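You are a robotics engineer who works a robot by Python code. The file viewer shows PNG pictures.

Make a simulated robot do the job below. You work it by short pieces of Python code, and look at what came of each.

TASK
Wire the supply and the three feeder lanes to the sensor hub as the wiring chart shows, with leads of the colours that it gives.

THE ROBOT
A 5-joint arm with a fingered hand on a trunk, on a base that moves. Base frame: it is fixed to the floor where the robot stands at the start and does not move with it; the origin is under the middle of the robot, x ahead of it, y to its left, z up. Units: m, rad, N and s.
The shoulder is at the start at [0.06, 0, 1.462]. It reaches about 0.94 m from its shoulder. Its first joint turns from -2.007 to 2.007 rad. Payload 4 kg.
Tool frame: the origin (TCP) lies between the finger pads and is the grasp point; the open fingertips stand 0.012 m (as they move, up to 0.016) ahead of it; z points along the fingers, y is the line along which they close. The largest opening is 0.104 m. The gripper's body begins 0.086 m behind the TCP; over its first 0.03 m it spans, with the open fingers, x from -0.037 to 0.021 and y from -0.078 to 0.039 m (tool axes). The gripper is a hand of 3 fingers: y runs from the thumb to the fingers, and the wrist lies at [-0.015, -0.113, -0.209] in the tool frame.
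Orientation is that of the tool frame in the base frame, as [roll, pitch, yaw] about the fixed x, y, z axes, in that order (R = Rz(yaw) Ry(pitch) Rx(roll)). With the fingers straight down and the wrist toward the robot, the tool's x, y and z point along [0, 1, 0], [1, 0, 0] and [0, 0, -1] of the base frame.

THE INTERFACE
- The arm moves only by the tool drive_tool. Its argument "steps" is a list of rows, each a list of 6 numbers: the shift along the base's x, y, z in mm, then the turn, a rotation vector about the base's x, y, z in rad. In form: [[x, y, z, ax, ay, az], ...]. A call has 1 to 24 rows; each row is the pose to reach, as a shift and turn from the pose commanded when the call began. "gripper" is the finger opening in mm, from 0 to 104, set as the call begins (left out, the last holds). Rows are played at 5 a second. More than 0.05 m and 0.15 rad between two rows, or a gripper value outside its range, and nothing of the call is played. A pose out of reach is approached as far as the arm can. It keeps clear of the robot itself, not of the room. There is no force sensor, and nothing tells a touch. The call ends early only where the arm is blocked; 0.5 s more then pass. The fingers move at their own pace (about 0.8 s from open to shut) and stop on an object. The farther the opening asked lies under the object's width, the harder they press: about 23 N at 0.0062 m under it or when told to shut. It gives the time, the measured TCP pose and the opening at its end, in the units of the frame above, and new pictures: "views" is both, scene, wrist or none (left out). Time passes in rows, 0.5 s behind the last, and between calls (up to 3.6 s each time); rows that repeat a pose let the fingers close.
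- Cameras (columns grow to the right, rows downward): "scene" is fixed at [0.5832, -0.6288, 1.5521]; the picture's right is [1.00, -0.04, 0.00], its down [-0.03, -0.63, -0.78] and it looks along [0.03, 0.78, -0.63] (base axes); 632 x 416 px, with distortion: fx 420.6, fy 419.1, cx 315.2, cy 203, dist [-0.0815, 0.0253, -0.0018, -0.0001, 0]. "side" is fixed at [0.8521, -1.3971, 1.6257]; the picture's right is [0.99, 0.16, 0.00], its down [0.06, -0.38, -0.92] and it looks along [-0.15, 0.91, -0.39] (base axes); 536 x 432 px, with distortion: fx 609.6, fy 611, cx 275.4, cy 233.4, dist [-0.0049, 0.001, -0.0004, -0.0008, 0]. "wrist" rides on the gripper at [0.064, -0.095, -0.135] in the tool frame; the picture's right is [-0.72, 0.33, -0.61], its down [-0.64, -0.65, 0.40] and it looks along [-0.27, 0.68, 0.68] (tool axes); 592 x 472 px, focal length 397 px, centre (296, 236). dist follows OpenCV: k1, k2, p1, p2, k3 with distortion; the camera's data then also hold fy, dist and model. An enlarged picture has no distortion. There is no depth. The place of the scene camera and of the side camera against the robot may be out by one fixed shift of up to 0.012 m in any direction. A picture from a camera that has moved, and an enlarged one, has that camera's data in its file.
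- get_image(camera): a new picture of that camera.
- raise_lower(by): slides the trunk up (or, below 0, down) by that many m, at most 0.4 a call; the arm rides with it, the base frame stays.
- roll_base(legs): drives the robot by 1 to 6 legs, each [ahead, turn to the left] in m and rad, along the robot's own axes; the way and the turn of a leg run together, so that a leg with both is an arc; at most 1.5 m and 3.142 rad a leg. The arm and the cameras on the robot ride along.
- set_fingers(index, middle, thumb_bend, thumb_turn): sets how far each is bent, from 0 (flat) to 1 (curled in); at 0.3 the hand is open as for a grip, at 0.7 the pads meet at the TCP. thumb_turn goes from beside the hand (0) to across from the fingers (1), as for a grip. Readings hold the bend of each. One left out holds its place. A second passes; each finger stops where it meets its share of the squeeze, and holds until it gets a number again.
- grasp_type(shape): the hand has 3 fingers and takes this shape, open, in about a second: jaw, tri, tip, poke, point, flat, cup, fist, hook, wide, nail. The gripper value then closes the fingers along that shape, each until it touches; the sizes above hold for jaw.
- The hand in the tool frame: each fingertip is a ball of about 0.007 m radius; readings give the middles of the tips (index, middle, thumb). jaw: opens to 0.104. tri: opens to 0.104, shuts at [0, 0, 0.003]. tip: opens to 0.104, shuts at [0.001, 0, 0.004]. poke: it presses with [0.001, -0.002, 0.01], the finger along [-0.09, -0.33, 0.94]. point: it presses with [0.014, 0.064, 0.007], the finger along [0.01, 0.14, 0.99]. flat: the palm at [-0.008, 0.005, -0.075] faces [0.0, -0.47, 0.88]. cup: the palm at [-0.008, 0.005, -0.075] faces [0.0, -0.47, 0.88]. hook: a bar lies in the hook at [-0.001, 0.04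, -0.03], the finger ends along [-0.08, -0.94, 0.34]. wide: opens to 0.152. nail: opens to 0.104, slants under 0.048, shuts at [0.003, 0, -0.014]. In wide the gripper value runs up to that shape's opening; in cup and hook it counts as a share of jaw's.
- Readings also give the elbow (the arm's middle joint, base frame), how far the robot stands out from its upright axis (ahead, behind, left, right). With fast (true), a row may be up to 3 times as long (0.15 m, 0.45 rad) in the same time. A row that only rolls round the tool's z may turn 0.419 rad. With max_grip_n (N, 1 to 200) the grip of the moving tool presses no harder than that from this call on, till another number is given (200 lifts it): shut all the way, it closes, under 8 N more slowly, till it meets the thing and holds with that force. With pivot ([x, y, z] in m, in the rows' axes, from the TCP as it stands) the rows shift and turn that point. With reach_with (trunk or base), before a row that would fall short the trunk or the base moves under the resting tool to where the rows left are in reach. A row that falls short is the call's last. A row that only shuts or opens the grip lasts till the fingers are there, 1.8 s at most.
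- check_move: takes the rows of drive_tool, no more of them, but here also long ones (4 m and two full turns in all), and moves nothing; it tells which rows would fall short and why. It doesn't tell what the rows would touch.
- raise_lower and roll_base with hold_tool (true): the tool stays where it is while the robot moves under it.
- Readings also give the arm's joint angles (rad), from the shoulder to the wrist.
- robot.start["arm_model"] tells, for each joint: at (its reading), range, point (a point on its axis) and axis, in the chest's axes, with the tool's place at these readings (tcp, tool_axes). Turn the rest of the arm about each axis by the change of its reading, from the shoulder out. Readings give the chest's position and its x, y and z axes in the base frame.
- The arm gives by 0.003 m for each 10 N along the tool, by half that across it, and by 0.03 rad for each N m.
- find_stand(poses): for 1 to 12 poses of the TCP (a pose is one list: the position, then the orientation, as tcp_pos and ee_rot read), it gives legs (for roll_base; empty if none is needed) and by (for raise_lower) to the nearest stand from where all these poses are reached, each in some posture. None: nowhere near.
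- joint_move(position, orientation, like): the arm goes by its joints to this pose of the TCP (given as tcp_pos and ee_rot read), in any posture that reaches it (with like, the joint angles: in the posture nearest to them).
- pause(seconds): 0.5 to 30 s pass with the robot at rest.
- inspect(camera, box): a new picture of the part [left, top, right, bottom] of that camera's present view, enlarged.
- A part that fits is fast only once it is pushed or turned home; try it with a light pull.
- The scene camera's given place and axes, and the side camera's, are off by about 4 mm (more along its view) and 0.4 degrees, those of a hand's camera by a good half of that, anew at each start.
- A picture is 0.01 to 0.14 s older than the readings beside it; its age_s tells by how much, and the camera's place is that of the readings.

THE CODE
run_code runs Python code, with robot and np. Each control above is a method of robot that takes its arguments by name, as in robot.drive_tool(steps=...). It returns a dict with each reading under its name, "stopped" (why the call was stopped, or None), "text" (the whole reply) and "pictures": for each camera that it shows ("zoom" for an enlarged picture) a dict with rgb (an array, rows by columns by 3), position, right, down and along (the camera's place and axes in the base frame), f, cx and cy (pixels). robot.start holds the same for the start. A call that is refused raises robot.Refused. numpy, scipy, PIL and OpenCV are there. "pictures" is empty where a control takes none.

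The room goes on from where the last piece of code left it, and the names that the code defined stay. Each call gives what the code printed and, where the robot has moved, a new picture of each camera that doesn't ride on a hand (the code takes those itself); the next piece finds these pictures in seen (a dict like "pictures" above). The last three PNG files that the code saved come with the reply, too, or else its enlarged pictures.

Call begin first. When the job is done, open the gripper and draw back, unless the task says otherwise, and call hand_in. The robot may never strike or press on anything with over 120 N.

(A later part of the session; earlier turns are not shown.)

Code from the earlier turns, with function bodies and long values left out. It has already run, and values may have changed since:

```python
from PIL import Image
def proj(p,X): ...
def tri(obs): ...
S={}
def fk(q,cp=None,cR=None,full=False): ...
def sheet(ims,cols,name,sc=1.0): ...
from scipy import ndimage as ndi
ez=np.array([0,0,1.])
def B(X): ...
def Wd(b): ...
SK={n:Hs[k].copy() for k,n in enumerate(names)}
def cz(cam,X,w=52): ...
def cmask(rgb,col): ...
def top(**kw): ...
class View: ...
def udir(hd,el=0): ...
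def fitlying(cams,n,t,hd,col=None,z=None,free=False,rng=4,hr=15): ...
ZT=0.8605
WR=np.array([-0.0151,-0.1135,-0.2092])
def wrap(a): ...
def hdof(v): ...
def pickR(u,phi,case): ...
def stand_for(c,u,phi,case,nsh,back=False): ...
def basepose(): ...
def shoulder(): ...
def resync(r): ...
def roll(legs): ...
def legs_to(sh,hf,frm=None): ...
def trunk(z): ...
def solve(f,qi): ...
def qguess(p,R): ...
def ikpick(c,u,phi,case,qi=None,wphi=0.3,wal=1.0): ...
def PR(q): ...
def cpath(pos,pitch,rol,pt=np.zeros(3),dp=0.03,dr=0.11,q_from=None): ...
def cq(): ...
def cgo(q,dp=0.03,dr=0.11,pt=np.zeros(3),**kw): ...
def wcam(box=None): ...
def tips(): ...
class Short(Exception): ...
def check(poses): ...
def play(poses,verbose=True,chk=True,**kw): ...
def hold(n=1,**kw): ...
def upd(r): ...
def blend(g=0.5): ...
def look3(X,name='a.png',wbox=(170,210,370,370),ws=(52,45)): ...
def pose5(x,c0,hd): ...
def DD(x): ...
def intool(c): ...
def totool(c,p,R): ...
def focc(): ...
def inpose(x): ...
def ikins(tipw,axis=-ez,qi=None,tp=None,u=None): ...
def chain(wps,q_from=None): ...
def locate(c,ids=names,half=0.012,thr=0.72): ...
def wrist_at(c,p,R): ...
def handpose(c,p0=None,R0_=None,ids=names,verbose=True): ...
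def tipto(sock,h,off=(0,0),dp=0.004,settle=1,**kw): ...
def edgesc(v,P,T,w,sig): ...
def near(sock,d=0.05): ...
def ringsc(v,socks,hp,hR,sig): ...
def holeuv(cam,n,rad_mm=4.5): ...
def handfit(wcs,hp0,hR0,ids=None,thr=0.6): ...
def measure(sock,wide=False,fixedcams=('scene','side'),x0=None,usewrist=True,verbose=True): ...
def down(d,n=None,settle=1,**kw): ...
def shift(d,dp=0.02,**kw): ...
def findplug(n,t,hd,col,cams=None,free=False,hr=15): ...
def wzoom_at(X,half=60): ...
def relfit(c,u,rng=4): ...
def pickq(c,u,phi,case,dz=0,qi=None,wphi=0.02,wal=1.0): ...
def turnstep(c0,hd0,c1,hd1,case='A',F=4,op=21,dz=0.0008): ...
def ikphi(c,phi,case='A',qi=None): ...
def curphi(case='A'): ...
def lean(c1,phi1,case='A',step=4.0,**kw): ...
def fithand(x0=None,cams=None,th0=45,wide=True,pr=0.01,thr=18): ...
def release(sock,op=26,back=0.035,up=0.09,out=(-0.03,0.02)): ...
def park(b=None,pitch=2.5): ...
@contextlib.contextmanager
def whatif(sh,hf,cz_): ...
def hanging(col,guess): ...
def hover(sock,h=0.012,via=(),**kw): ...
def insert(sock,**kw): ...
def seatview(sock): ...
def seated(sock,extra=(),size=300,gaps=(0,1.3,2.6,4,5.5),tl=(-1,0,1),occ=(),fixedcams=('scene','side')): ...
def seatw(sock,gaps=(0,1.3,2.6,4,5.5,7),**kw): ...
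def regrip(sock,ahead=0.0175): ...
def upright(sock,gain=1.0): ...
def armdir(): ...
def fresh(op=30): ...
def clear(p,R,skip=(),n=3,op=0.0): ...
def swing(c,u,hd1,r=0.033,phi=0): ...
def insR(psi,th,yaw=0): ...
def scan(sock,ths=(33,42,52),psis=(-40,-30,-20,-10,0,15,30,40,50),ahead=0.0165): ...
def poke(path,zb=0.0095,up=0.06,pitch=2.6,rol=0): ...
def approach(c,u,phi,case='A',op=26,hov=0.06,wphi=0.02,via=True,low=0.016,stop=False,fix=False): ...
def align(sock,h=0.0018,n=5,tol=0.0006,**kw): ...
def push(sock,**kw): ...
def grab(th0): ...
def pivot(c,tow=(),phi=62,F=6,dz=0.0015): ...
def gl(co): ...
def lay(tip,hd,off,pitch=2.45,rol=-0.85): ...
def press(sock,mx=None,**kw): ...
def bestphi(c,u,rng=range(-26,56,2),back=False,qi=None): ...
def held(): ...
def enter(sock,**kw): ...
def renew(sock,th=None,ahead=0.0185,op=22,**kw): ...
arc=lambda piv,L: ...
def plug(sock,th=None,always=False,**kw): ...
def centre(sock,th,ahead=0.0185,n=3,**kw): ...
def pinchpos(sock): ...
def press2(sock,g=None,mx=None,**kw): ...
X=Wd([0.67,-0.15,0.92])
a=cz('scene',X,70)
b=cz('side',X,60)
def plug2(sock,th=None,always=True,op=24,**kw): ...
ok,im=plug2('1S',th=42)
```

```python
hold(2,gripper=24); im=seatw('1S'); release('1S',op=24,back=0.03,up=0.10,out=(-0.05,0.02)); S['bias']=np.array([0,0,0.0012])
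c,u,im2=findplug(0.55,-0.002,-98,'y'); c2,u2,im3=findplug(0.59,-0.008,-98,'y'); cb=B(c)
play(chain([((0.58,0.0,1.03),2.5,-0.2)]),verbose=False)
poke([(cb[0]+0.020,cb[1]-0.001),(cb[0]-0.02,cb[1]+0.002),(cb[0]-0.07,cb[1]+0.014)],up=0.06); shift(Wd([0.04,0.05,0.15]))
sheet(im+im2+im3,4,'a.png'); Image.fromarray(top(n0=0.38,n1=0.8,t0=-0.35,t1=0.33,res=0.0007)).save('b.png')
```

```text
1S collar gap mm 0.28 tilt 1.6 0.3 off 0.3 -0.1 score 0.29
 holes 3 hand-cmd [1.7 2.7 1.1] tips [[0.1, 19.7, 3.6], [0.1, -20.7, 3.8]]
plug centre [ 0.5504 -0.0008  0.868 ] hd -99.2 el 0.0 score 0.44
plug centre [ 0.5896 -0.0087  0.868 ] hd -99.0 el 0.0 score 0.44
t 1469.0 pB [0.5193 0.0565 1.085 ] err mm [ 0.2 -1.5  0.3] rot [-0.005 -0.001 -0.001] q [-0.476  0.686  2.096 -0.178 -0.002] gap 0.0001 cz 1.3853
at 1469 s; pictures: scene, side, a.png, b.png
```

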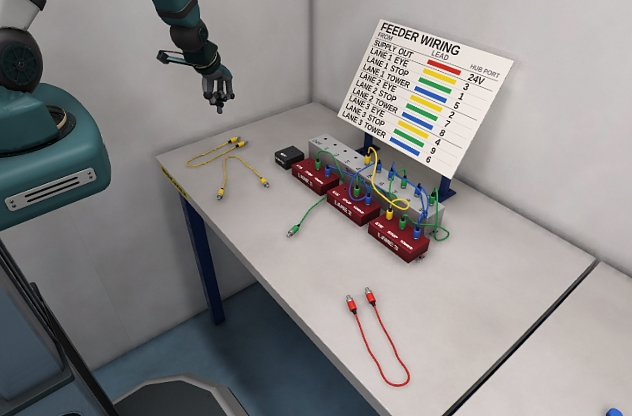

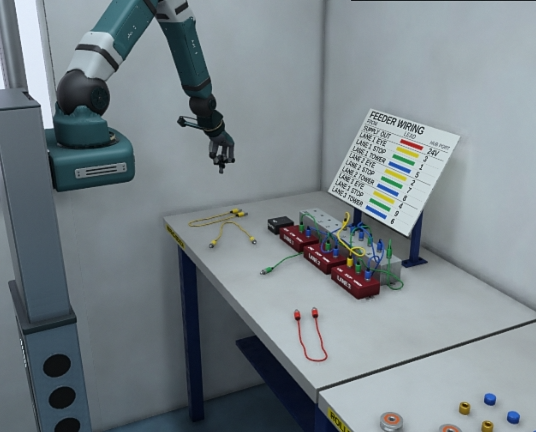

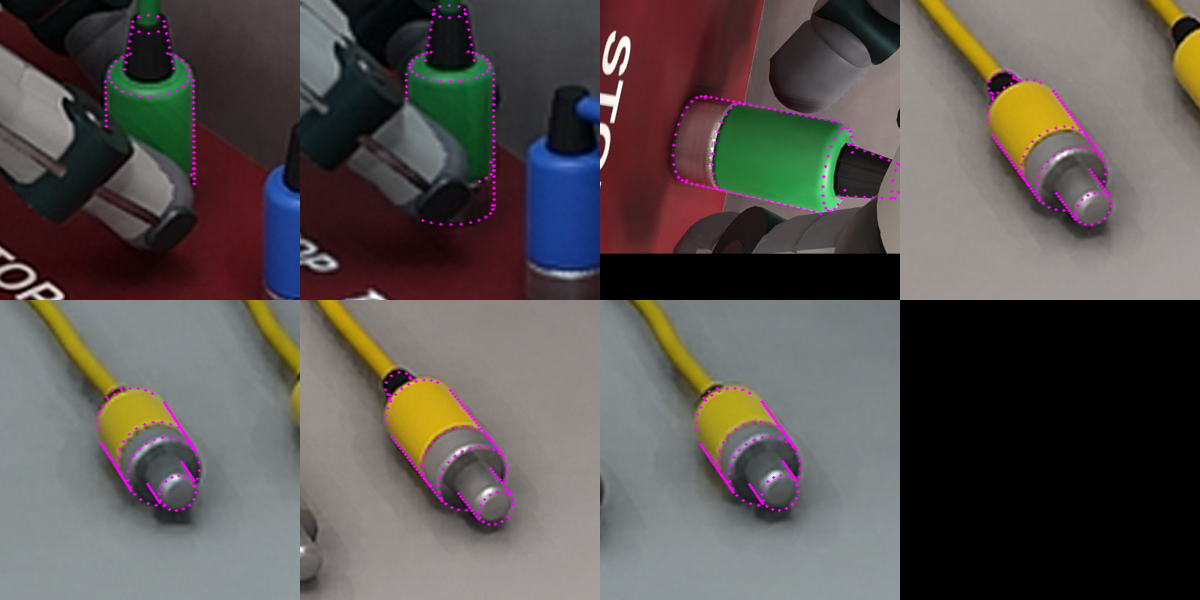

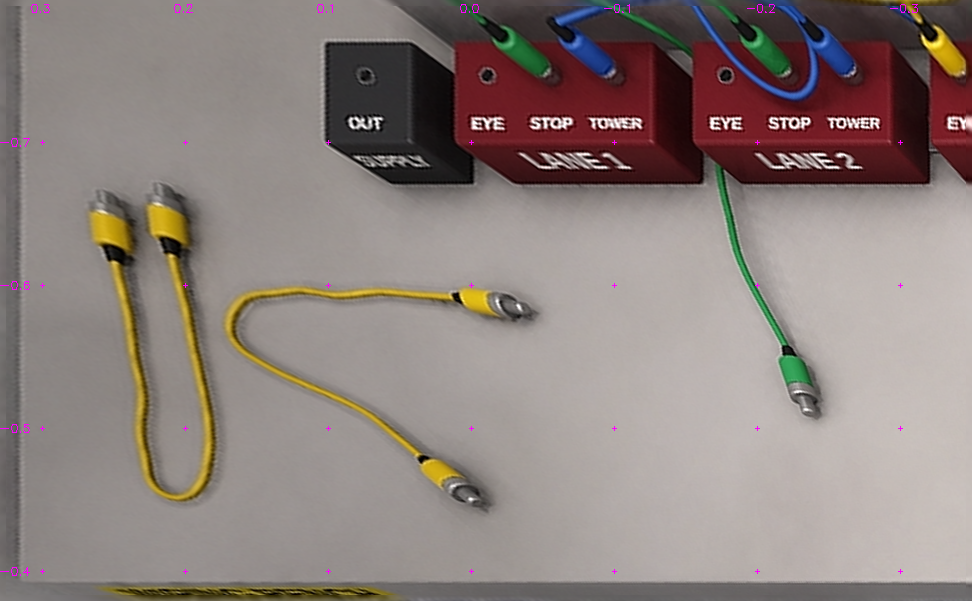

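```python
c,u,im=findplug(0.468,0.017,-126,'y')
for sh,cz_ in [((0.096,-0.198),1.30),((0.10,-0.10),1.385),((0.10,-0.10),1.32),((0.11,-0.06),1.35)]:
  with whatif(sh,0,cz_):
    for ph in (46,54):
        try:
            q=ikphi(c,ph,'A',np.array([-0.3,1.7,0.7,1.7,-2.05])); p,R=fk(q); print(sh,cz_,ph,q,'mis %.1f'%np.degrees(np.arcsin(R[:,1]@u)),clear(p,R,op=0.01,n=2),'wrist',B(p+R@WR))
        except AssertionError as e: print(sh,cz_,ph,'fail',e)
sheet(im,2,'a.png')
```

```text
plug centre [0.4676 0.0206 0.868 ] hd -129.3 el 0.0 score 0.44
(0.096, -0.198) 1.3 46 [-0.6257  1.7567  0.5005  1.8671 -2.0972] mis 31.5 [(112, 'fl1', 'supply'), (158, 'cam', 'lane')] wrist [0.6024 0.1676 1.0047]
(0.096, -0.198) 1.3 54 fail (array([-0.6271,  1.871 ,  0.2937,  1.99  , -1.9966]), array([-1.1369, -2.5877,  1.223 , -3.8621, -5.8505]))
(0.1, -0.1) 1.385 46 [-0.4217  1.9272  0.438   1.759  -2.0972] mis 19.8 [(86, 'fl2', 'supply'), (138, 'fl1', 'lane')] wrist [0.6293 0.1372 1.0047]
(0.1, -0.1) 1.385 54 fail (array([-0.4234,  2.0463,  0.2147,  1.8836, -2.0009]), array([-1.7867, -2.4576,  2.0028, -4.2886, -6.8395]))
(0.1, -0.1) 1.32 46 [-0.4217  1.621   0.8756  1.6277 -2.0972] mis 19.8 [(86, 'fl2', 'supply'), (138, 'fl1', 'lane')] wrist [0.6293 0.1372 1.0047]
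(0.1, -0.1) 1.32 54 [-0.4226  1.7812  0.6031  1.8395 -1.9829] mis 16.5 [(70, 'fl2', 'supply'), (130, 'fl1', 'lane')] wrist [0.6426 0.1437 0.9805]
(0.11, -0.06) 1.35 46 [-0.3322  1.6642  0.8985  1.5616 -2.0972] mis 14.7 [(76, 'fl2', 'supply'), (126, 'fl1', 'lane')] wrist [0.6391 0.1223 1.0047]
(0.11, -0.06) 1.35 54 [-0.3332  1.8201  0.6306  1.773  -1.9829] mis 11.4 [(57, 'fl2', 'supply'), (117, 'fl1', 'lane')] wrist [0.6529 0.1276 0.9805]
at 1469 s; pictures: a.png
```

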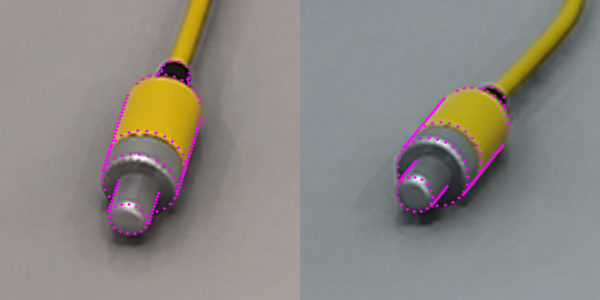

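```python
park([0.50,-0.15,1.2]); lg_=legs_to([0.11,-0.045],0); print(lg_); r=roll(lg_); print(r['stopped']); trunk(1.34); S['bias']=np.array([0,0,0.0012])
for ph in (46,52,56):
    try:
        q=ikphi(c,ph,'A',np.array([-0.3,1.7,0.7,1.7,-2.05])); p,R=fk(q); print(ph,q,'mis %.1f'%np.degrees(np.arcsin(R[:,1]@u)),clear(p,R,op=0.01,n=2),'wrist',B(p+R@WR))
    except AssertionError as e: print(ph,'fail',e)
```

```text
[[0, np.float64(-1.7103807187906899)], [np.float64(-0.1569151851080838), 0], [0, np.float64(1.6750826774100211)]]
base [ 0.0544 -0.0463] hd -1.1 shoulder [ 0.1128 -0.0474  1.3857]
None
46 [-0.3268  1.6128  0.9815  1.5299 -2.0972] mis 13.0 [(73, 'fl2', 'supply'), (122, 'fl1', 'lane')] wrist [0.642  0.1172 1.0047]
52 [-0.3277  1.7099  0.8197  1.6687 -2.0102] mis 10.4 [(58, 'fl2', 'supply'), (115, 'fl1', 'lane')] wrist [0.6527 0.121  0.9868]
56 [-0.3278  1.7894  0.6849  1.7751 -1.9563] mis 9.0 [(49, 'fl2', 'supply'), (111, 'fl1', 'lane')] wrist [0.6591 0.1231 0.9741]
at 1482 s; pictures: scene, side
```

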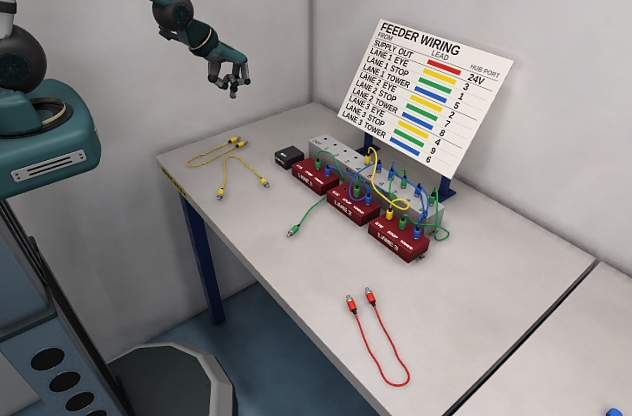

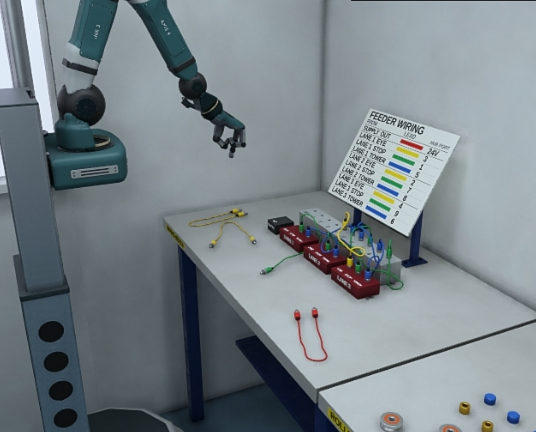

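```python
fresh(28); c,u,im=findplug(0.468,0.02,-129,'y')
q=ikphi(c+[0,0,0.10],53,'A',np.array([-0.3,1.7,0.8,1.7,-2.05])); p,R=fk(q); print(PR(q),B(p))
play(chain([((0.52,0.01,1.12),3.0,-1.3),((0.49,0.02,1.04),3.6,-2.0),(B(p),*PR(q))]))
c,u,im2=approach(c,u,53,op=28,fix=True,via=False)
a=cz('scene',c,35); im3=grab(37); b=cz('scene',c,35); sheet([a['rgb'],b['rgb'],im2]+im3,2,'a.png')
```

```text
plug centre [0.4676 0.0206 0.868 ] hd -129.2 el 0.0 score 0.46
(np.float64(4.210986710422807), np.float64(-1.996477442094794)) [0.4692 0.0235 0.9698]
t 1490.9 pB [0.4682 0.0237 0.9685] err mm [-1.   0.3 -1.3] rot [-0.001  0.002  0.   ] q [-0.328  1.407  1.152  1.655 -1.998] gap 0.0242 cz 1.3397
{'mis': 10.0}
 wrist sees offset [ 0.6 -3.1 -0.6] score 0.36
{'mis': 10.2} gap 0.0249 z err 2.3
grip gap 0.0084 [[1.8, 11.0, 4.2], [2.0, -11.2, 1.5]]
in hand: ahead 15.5 side -0.8 y -1.2 theta 37.3 yaw 1.3 score 0.39 gap 0.0084
at 1495 s; pictures: scene, side, a.png
```

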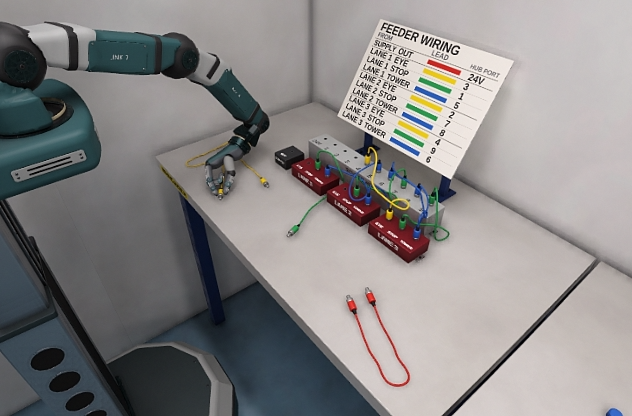

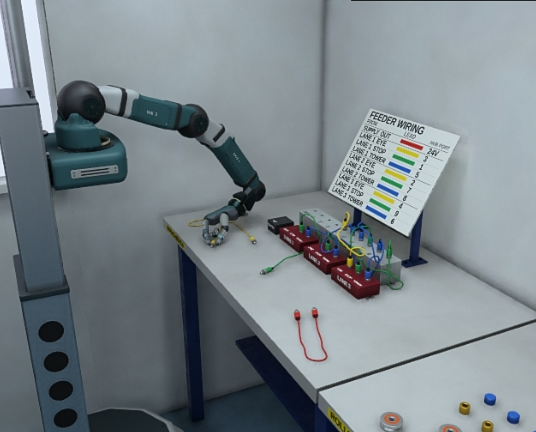

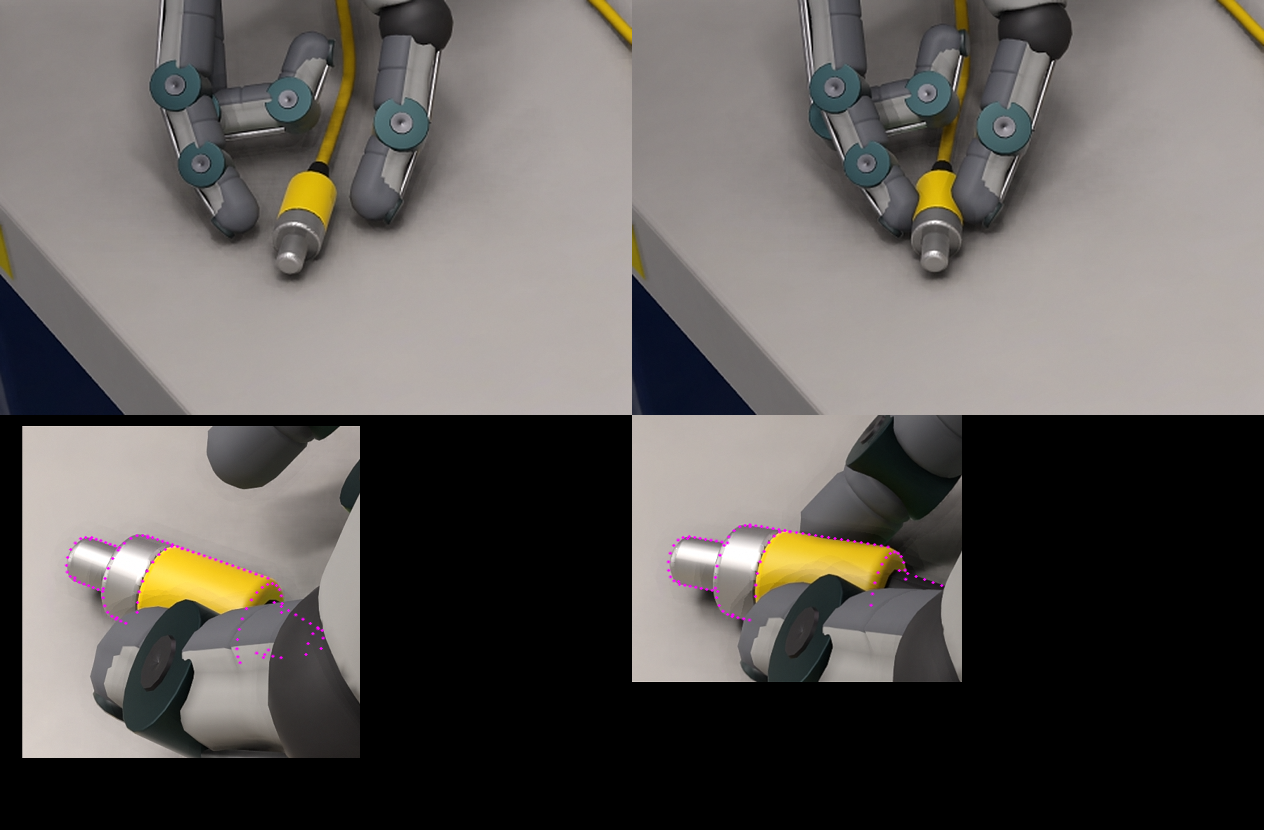

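```python
shift([0,0,0.04],verbose=False)
play(chain([((0.50,0.02,1.0),3.7,-1.9),((0.53,0.01,1.10),3.0,-1.35),((0.55,0.0,1.19),2.65,-0.9,0.02),((0.55,0.0,1.265),2.55,-0.85,0.012),((0.55,0.11,1.265),2.55,-0.85,0.012)])); hold(6)
im=fithand(S['hx'],thr=12); X=Wd([0.59,0.08,0.92]); a=cz('scene',X,60); b=cz('side',X,55); sheet([a['rgb'],b['rgb']]+im,2,'a.png')
```

```text
t 1504.3 pB [0.5486 0.1069 1.266 ] err mm [-1.4 -3.1  1. ] rot [ 0.003 -0.004 -0.   ] q [-0.403  0.07   2.19   0.288 -0.853] gap 0.0081 cz 1.3393
in hand: ahead 15.9 side 0.2 y -1.5 theta 45.9 yaw 0.6 score 0.39 gap 0.0081
at 1510 s; pictures: scene, side, a.png
```

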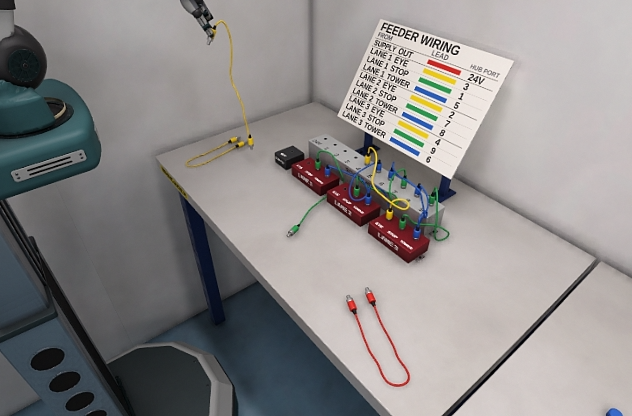

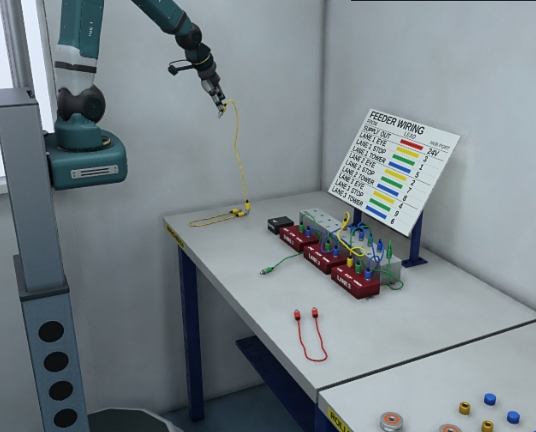

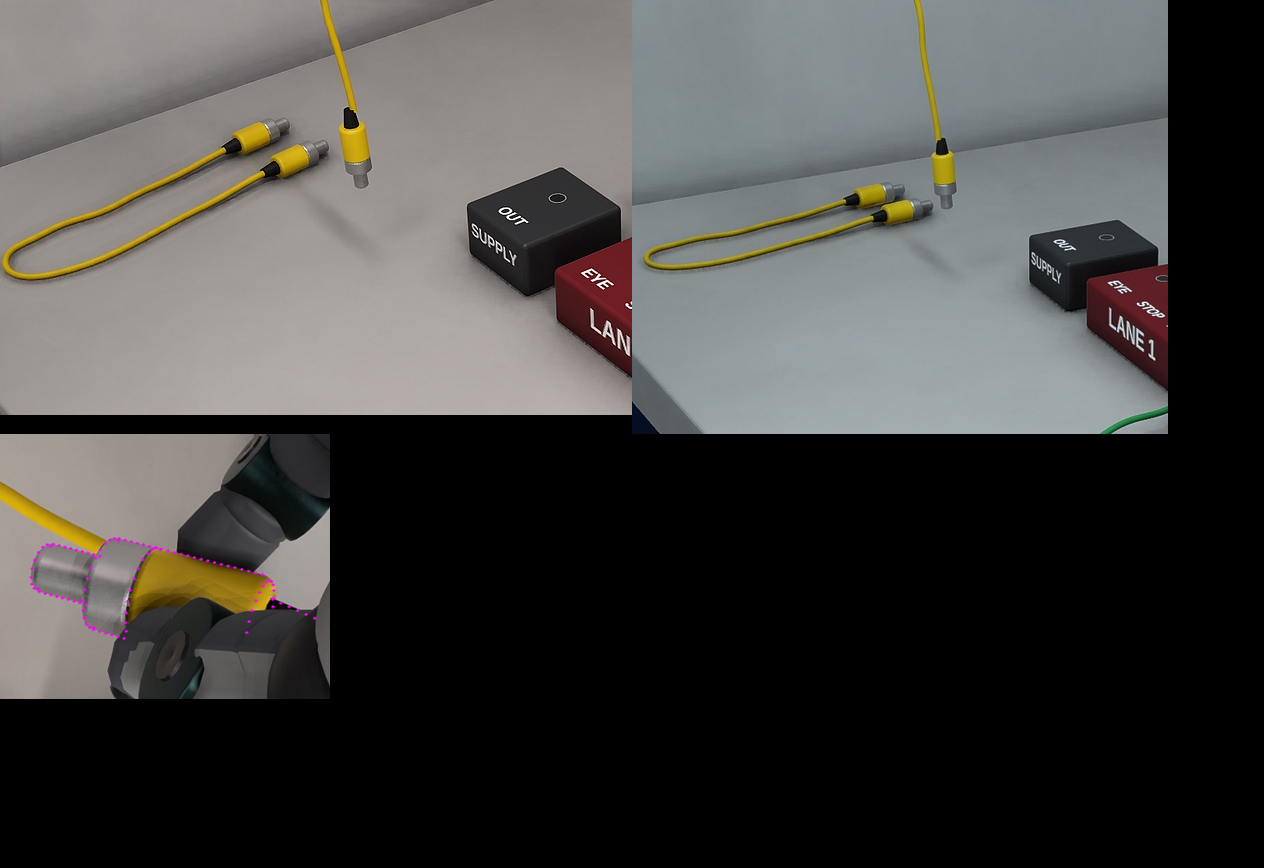

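```python
X,e=tri([(a,(362,185)),(b,(315,206))]); off=B(X-S['pc']); print(B(X),e,'off',off)
off[0]=np.clip(off[0],0.03,0.06); off[1]=np.clip(off[1],-0.03,0.01)
play(chain([(np.array([0.585,0.10,ZT+0.025])-off,2.55,-0.85,0.01)]),verbose=False); hold(6)
lay((0.585,0.10),88,off,pitch=2.55,rol=-0.85)
X=Wd([0.6,0.02,0.92]); a1=cz('scene',X,70)
im=hover('1E',via=[((0.60,-0.045,1.06),2.4,-0.85,0.02),((0.68,-0.055,1.02),2.25,-0.9,0.02)])
X=Wd([0.67,-0.03,0.92]); a=cz('scene',X,70); b=cz('side',X,60); sheet(im,3,'a.png'); sheet([a['rgb'],b['rgb'],a1['rgb']],2,'b.png'); print(clear(S['pc'],S['Rc']))
```

```text
[0.6266 0.0912 0.9165] [1.91, 1.91] off [ 0.0766 -0.0188 -0.3485]
t 1523.1 pB [0.5197 0.0176 1.1234] err mm [-1.8 -1.3 -0.6] rot [-0.006  0.001  0.005] q [-0.227  0.309  2.436 -0.188 -0.855] gap 0.0081 cz 1.3393
in hand: ahead 16.7 side -1.6 y -1.0 theta 59.9 yaw 0.2 score 0.46 gap 0.0082
 holes 6 [('24V', 0.85, 0.45), ('2', 0.76, 0.55), ('3', 0.88, 1.47)] sd [0.38 0.25 0.24]
ahead 16.8 side -1.1 y -1.1 th 60.3 yaw -0.7 scores [0.3  0.43 0.47] hand-cmd [-0.2  1.7  2.2] | TIP [-1.02  1.4  12.52] tilt [-0.7 -0.5] gap 0.008
[(24, 'ttip', '1S'), (32, 'itip', 'lane'), (36, 'itip', 'hub')]
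at 1529 s; pictures: scene, side, a.png, b.png
```

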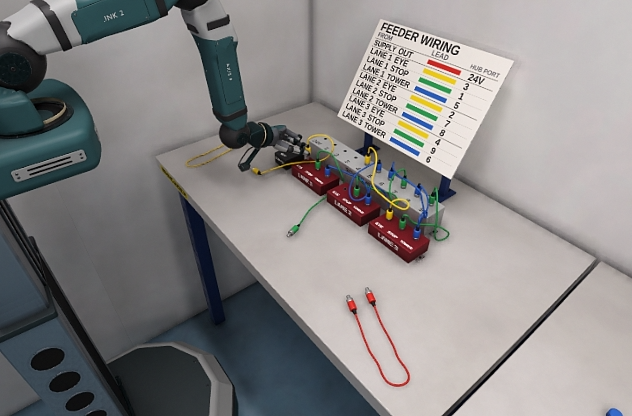

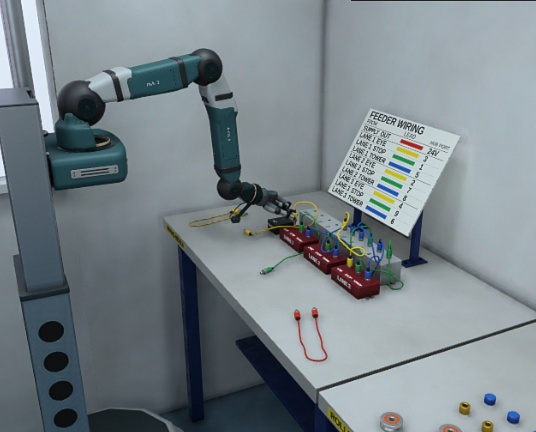

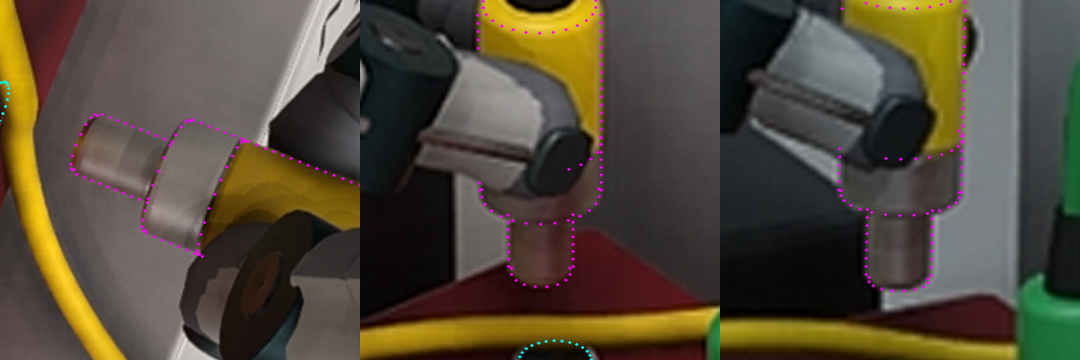

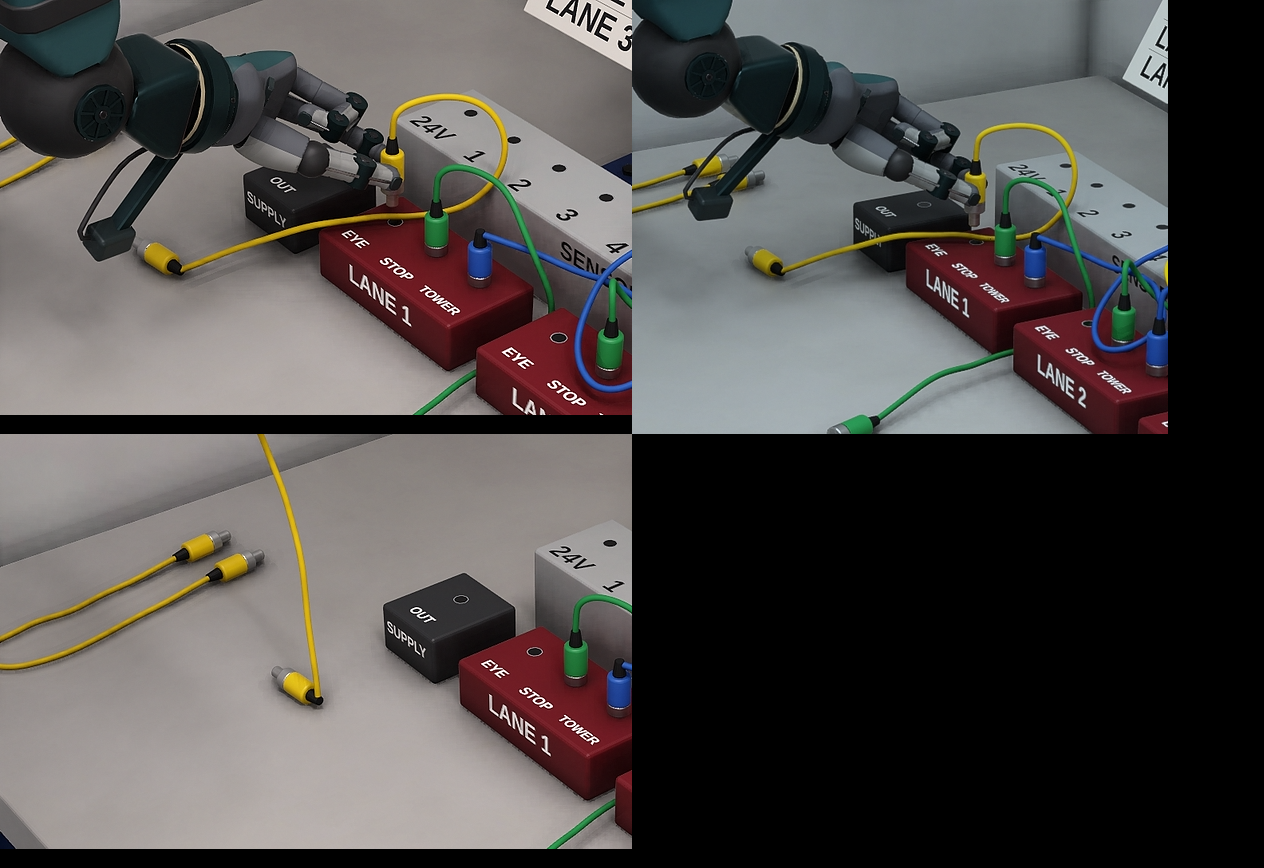

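```python
X=SK['1E']+[0,0,0.008]; a=cz('scene',X,22); b=cz('side',X,20); wz=wrist_at(wzoom_at(X,70),S['hp'],S['hR'])
ms=[ndi.distance_transform_edt(cmask(k['rgb'],'y'))/(k['f']/np.linalg.norm(X-k['position']))*1000 for k in (a,b,wz)]
gr=np.array([[i,j,k] for i in np.arange(-25,25,1.) for j in np.arange(-25,25,1.) for k in np.arange(1,22,1.)]); Pw=SK['1E']+(gr[:,:1]*Wd([1,0,0])+gr[:,1:2]*Wd([0,1,0])+gr[:,2:]*ez)*1e-3
sc3=np.min([ndi.map_coordinates(m,proj(k,Pw)[:,::-1].T,order=1) for m,k in zip(ms,(a,b,wz))],0); good=gr[sc3>1.0]
print(len(good)); print(good[np.argsort(np.hypot(good[:,0],good[:,1]))][:8]); print(good[::max(1,len(good)//12)])
sheet([a['rgb'],b['rgb'],wz['rgb']],3,'a.png')
```

```text
601
[[ 0.  0.  4.]
 [ 0.  0.  5.]
 [-1.  0.  5.]
 [ 0.  1.  4.]
 [ 0. -1.  5.]
 [-1.  0.  4.]
 [ 0. -1.  4.]
 [ 1.  0.  4.]]
[[-25.   7.   8.]
 [-22.   8.   7.]
 [-19.   4.   8.]
 [-17.  11.   4.]
 [-14.   8.   6.]
 [-11.   5.   6.]
 [ -8.   2.   7.]
 [ -5.  -1.   7.]
 [ -2.  -1.   5.]
 [  1.  -2.   5.]
 [  4.  -2.   4.]
 [  8.  -8.   5.]
 [ 12.  -1.   1.]]
at 1529 s; pictures: a.png
```

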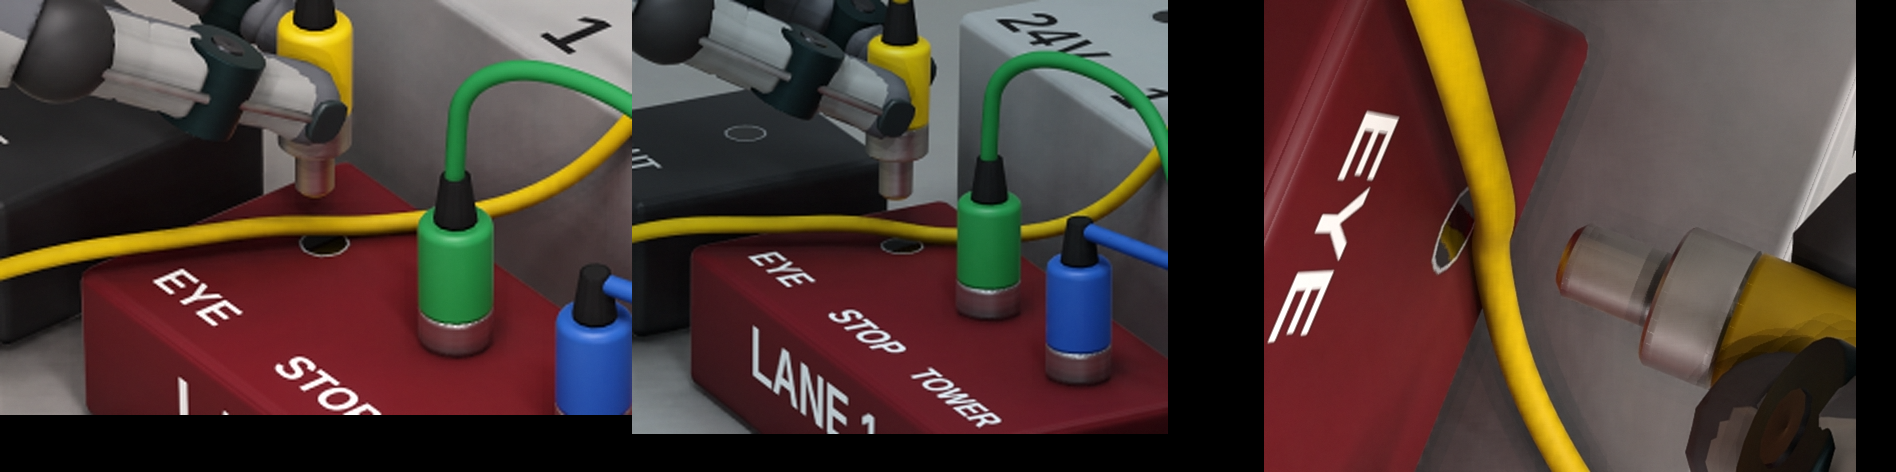

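```python
pi_,ro_=PR(cq()); print(pi_,ro_)
play(chain([((0.70,-0.05,1.04),2.1,-1.05,0.02),((0.62,-0.09,1.06),2.1,-1.05,0.02),((0.63,-0.145,1.02),2.1,-1.05,0.015),((0.685,-0.125,1.02),2.1,-1.05,0.015)]))
X=Wd([0.68,-0.06,0.93]); a=cz('scene',X,70); b=cz('side',X,60); sheet([a['rgb'],b['rgb']],2,'b.png')
```

```text
1.983418696501421 -1.2392440609369417
t 1533.1 pB [ 0.6855 -0.1236  1.0204] err mm [0.5 1.4 0.4] rot [0.002 0.004 0.002] q [ 0.068  0.939  2.044 -0.881 -1.049] gap 0.008 cz 1.3393
at 1533 s; pictures: scene, side, b.png
```

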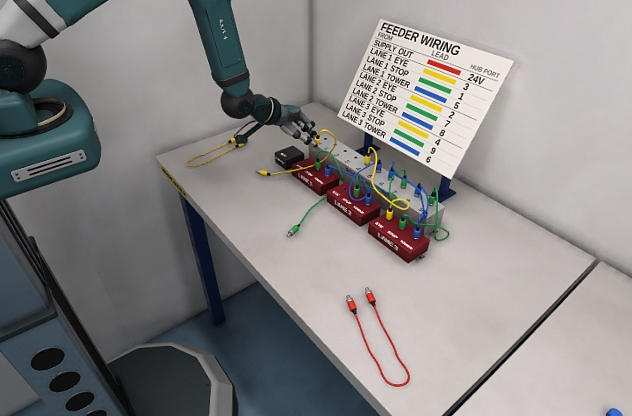

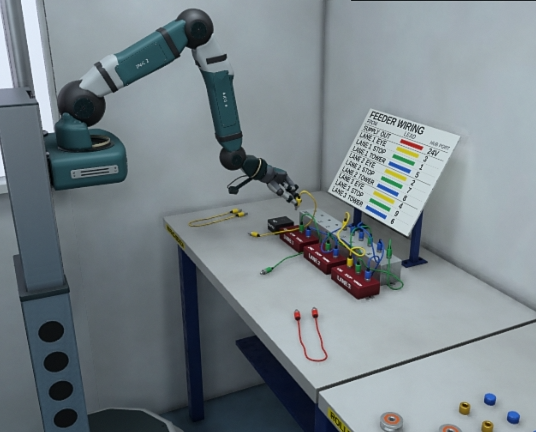

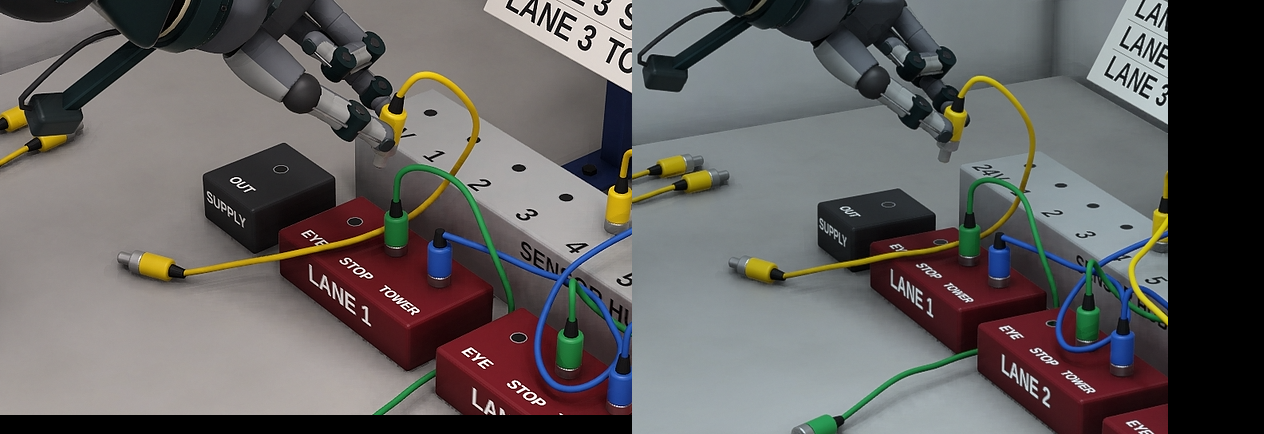

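```python
im=hover('1E',via=[((0.70,-0.065,1.0),2.05,-1.15,0.015)])
X=SK['1E']+[0,0,0.008]; a=cz('scene',X,30); b=cz('side',X,26); sheet(im,3,'a.png'); sheet([a['rgb'],b['rgb']],2,'b.png'); print(clear(S['pc'],S['Rc']))
```

```text
in hand: ahead 16.8 side -0.5 y -1.2 theta 59.2 yaw -0.0 score 0.40 gap 0.008
 holes 7 [('1E', 0.83, 0.09), ('24V', 0.67, 5.14), ('2', 0.9, 1.2), ('OUT', 0.71, 0.48), ('1E', 0.87, 0.13)] sd [0.3  0.13 0.17]
ahead 16.7 side -0.3 y -1.7 th 60.9 yaw 0.9 scores [0.27 0.41 0.49] hand-cmd [2.2 2.6 0.7] | TIP [ 1.65  3.37 11.28] tilt [-0.7  1.8] gap 0.008
[(24, 'ttip', '1S'), (32, 'itip', 'lane'), (35, 'itip', 'hub')]
at 1537 s; pictures: scene, side, a.png, b.png
```

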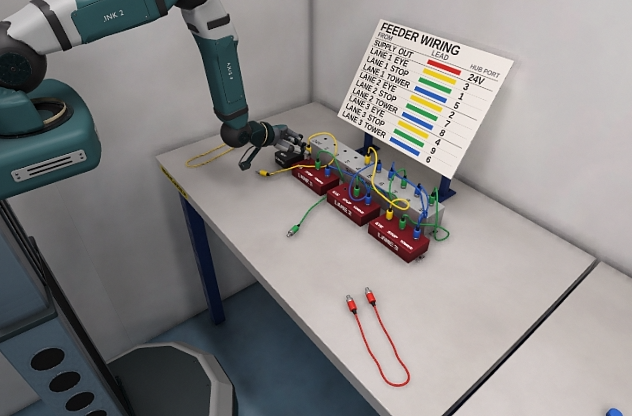

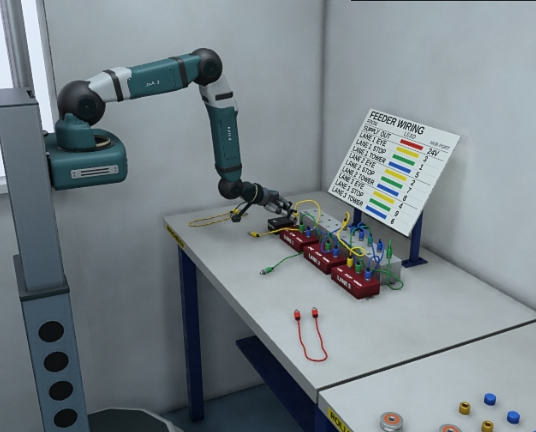

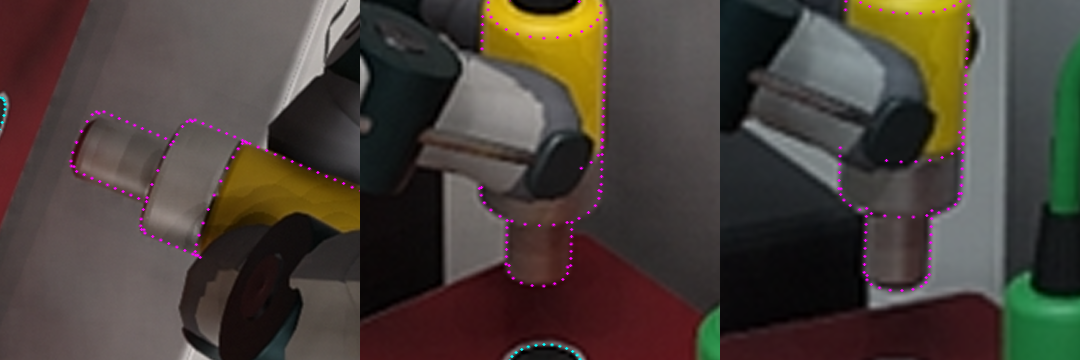

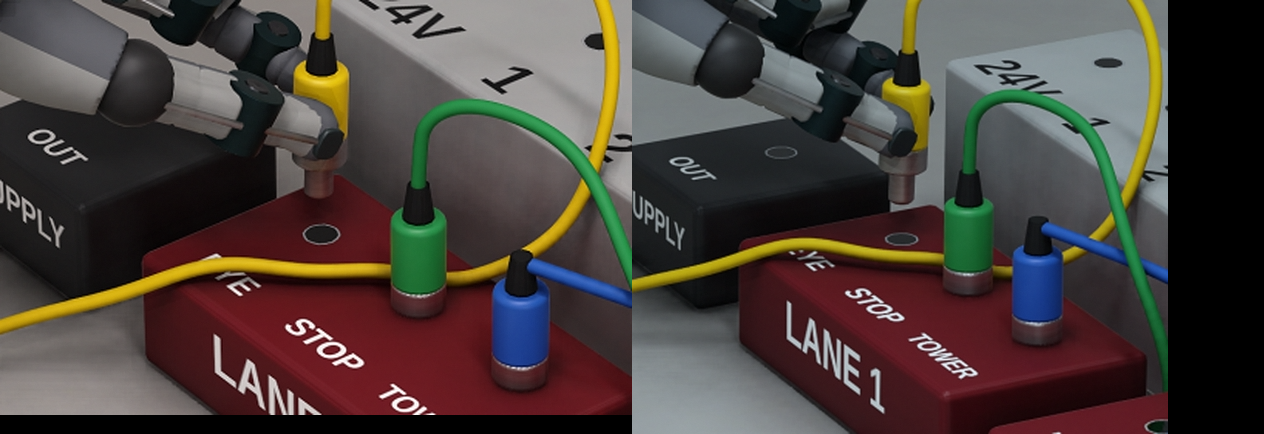

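```python
ok,im=plug2('1E',th=50); sheet(im,3,'a.png',0.85)
```

```text
holes 6 [('1', 0.68, 5.74), ('1', 0.79, 5.55), ('2', 0.92, 0.43)] sd [0.41 0.25 0.21]
ahead 16.8 side -0.7 y -1.4 th 61.1 yaw 0.4 scores [0.27 0.39 0.4 ] hand-cmd [1.1 2.8 1.6] | TIP [-0.86  0.27  2.51] tilt [-0.7  0. ] gap 0.008
 holes 5 [('2', 0.93, 2.67), ('2', 0.94, 3.1)] sd [0.58 0.29 0.37]
ahead 17.1 side -1.3 y -1.3 th 65.3 yaw 0.8 scores [0.25 0.11 0.11] hand-cmd [-17.    9.6   2.3] | TIP [-19.61   8.11   2.26] tilt [-2.6  2.8] gap 0.008
 holes 2 [] sd [0.64 0.32 0.39]
ahead 17.2 side -0.7 y -1.2 th 67.9 yaw -4.2 scores [0.27 0.04 0.08] hand-cmd [-35.9  14.8   4.6] | TIP [-27.16   5.18   4.55] tilt [-6.6 -4.5] gap 0.008
 holes 0 [] sd [1.5 1.5 1.5]
ahead 17.6 side -1.0 y -1.4 th 67.4 yaw -9.9 scores [0.25 0.1  0.12] hand-cmd [-29.7  13.4   3.6] | TIP [-1.24 -2.35  1.12] tilt [-2. -3.] gap 0.0078
 holes 0 [] sd [1.5 1.5 1.5]
ahead 17.2 side -1.5 y -1.0 th 66.2 yaw -8.2 scores [0.22 0.1  0.07] hand-cmd [-29.7  13.7   3.8] | TIP [1.78 0.46 2.39] tilt [2.1 0.4] gap 0.0078
not aligned
at 1546 s; pictures: scene, side, a.png
```

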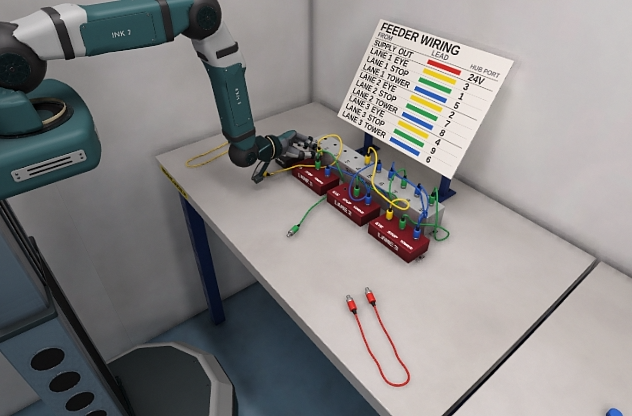

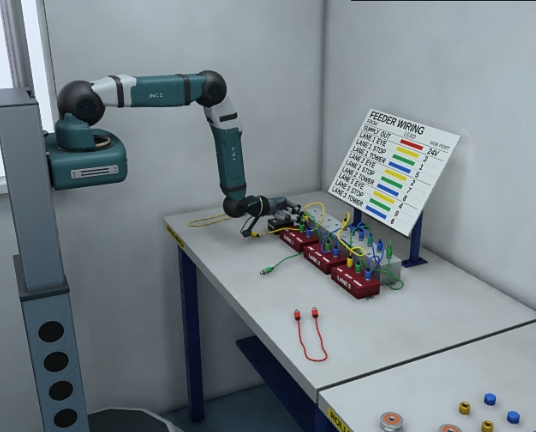

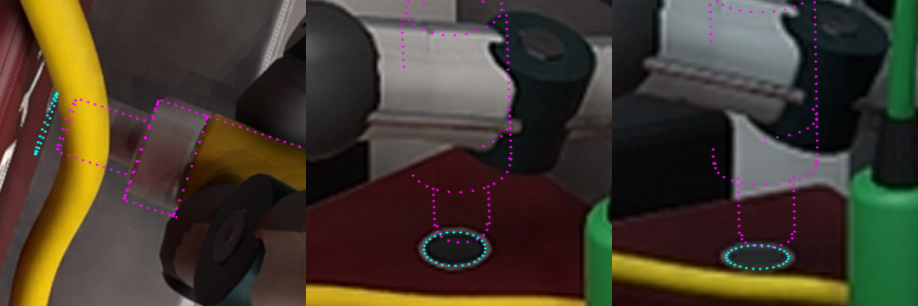

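```python
X=SK['1E']+[0,0,0.02]; a=cz('scene',X,40); b=cz('side',X,35); print(B(S['p']-S['pc'])*1000, clear(S['p'],S['R']))
shift(Wd([-0.012,0.005,0.012]),dp=0.005,verbose=False)
S['bias']=Wd([0.002,0.0026,0.001]); S['Rb']=np.eye(3); im=fithand(S['hx'],thr=9)
q=ikins(SK['1E']+[0,0,0.012]-S['bias']); cgo(q,pt=S['tip'],dp=0.008,verbose=False); blend(0.3); hold(1); print(clear(S['p'],S['R']))
a2=cz('scene',X,40); b2=cz('side',X,35); sheet([a['rgb'],b['rgb'],a2['rgb'],b2['rgb']],2,'b.png'); sheet([wcam()['rgb']]+im,2,'a.png')
```

```text
[ 1.4413  1.1707 -0.2594] [(3, 'itip', 'hub'), (10, 'tip_', '1S'), (19, 'ttip', 'lane')]
in hand: ahead 17.4 side -1.6 y -0.9 theta 68.0 yaw -4.2 score 0.29 gap 0.0078
[(22, 'ttip', '1S'), (33, 'ttip', 'lane'), (38, 'itip', 'hub')]
at 1549 s; pictures: scene, side, b.png, a.png
```

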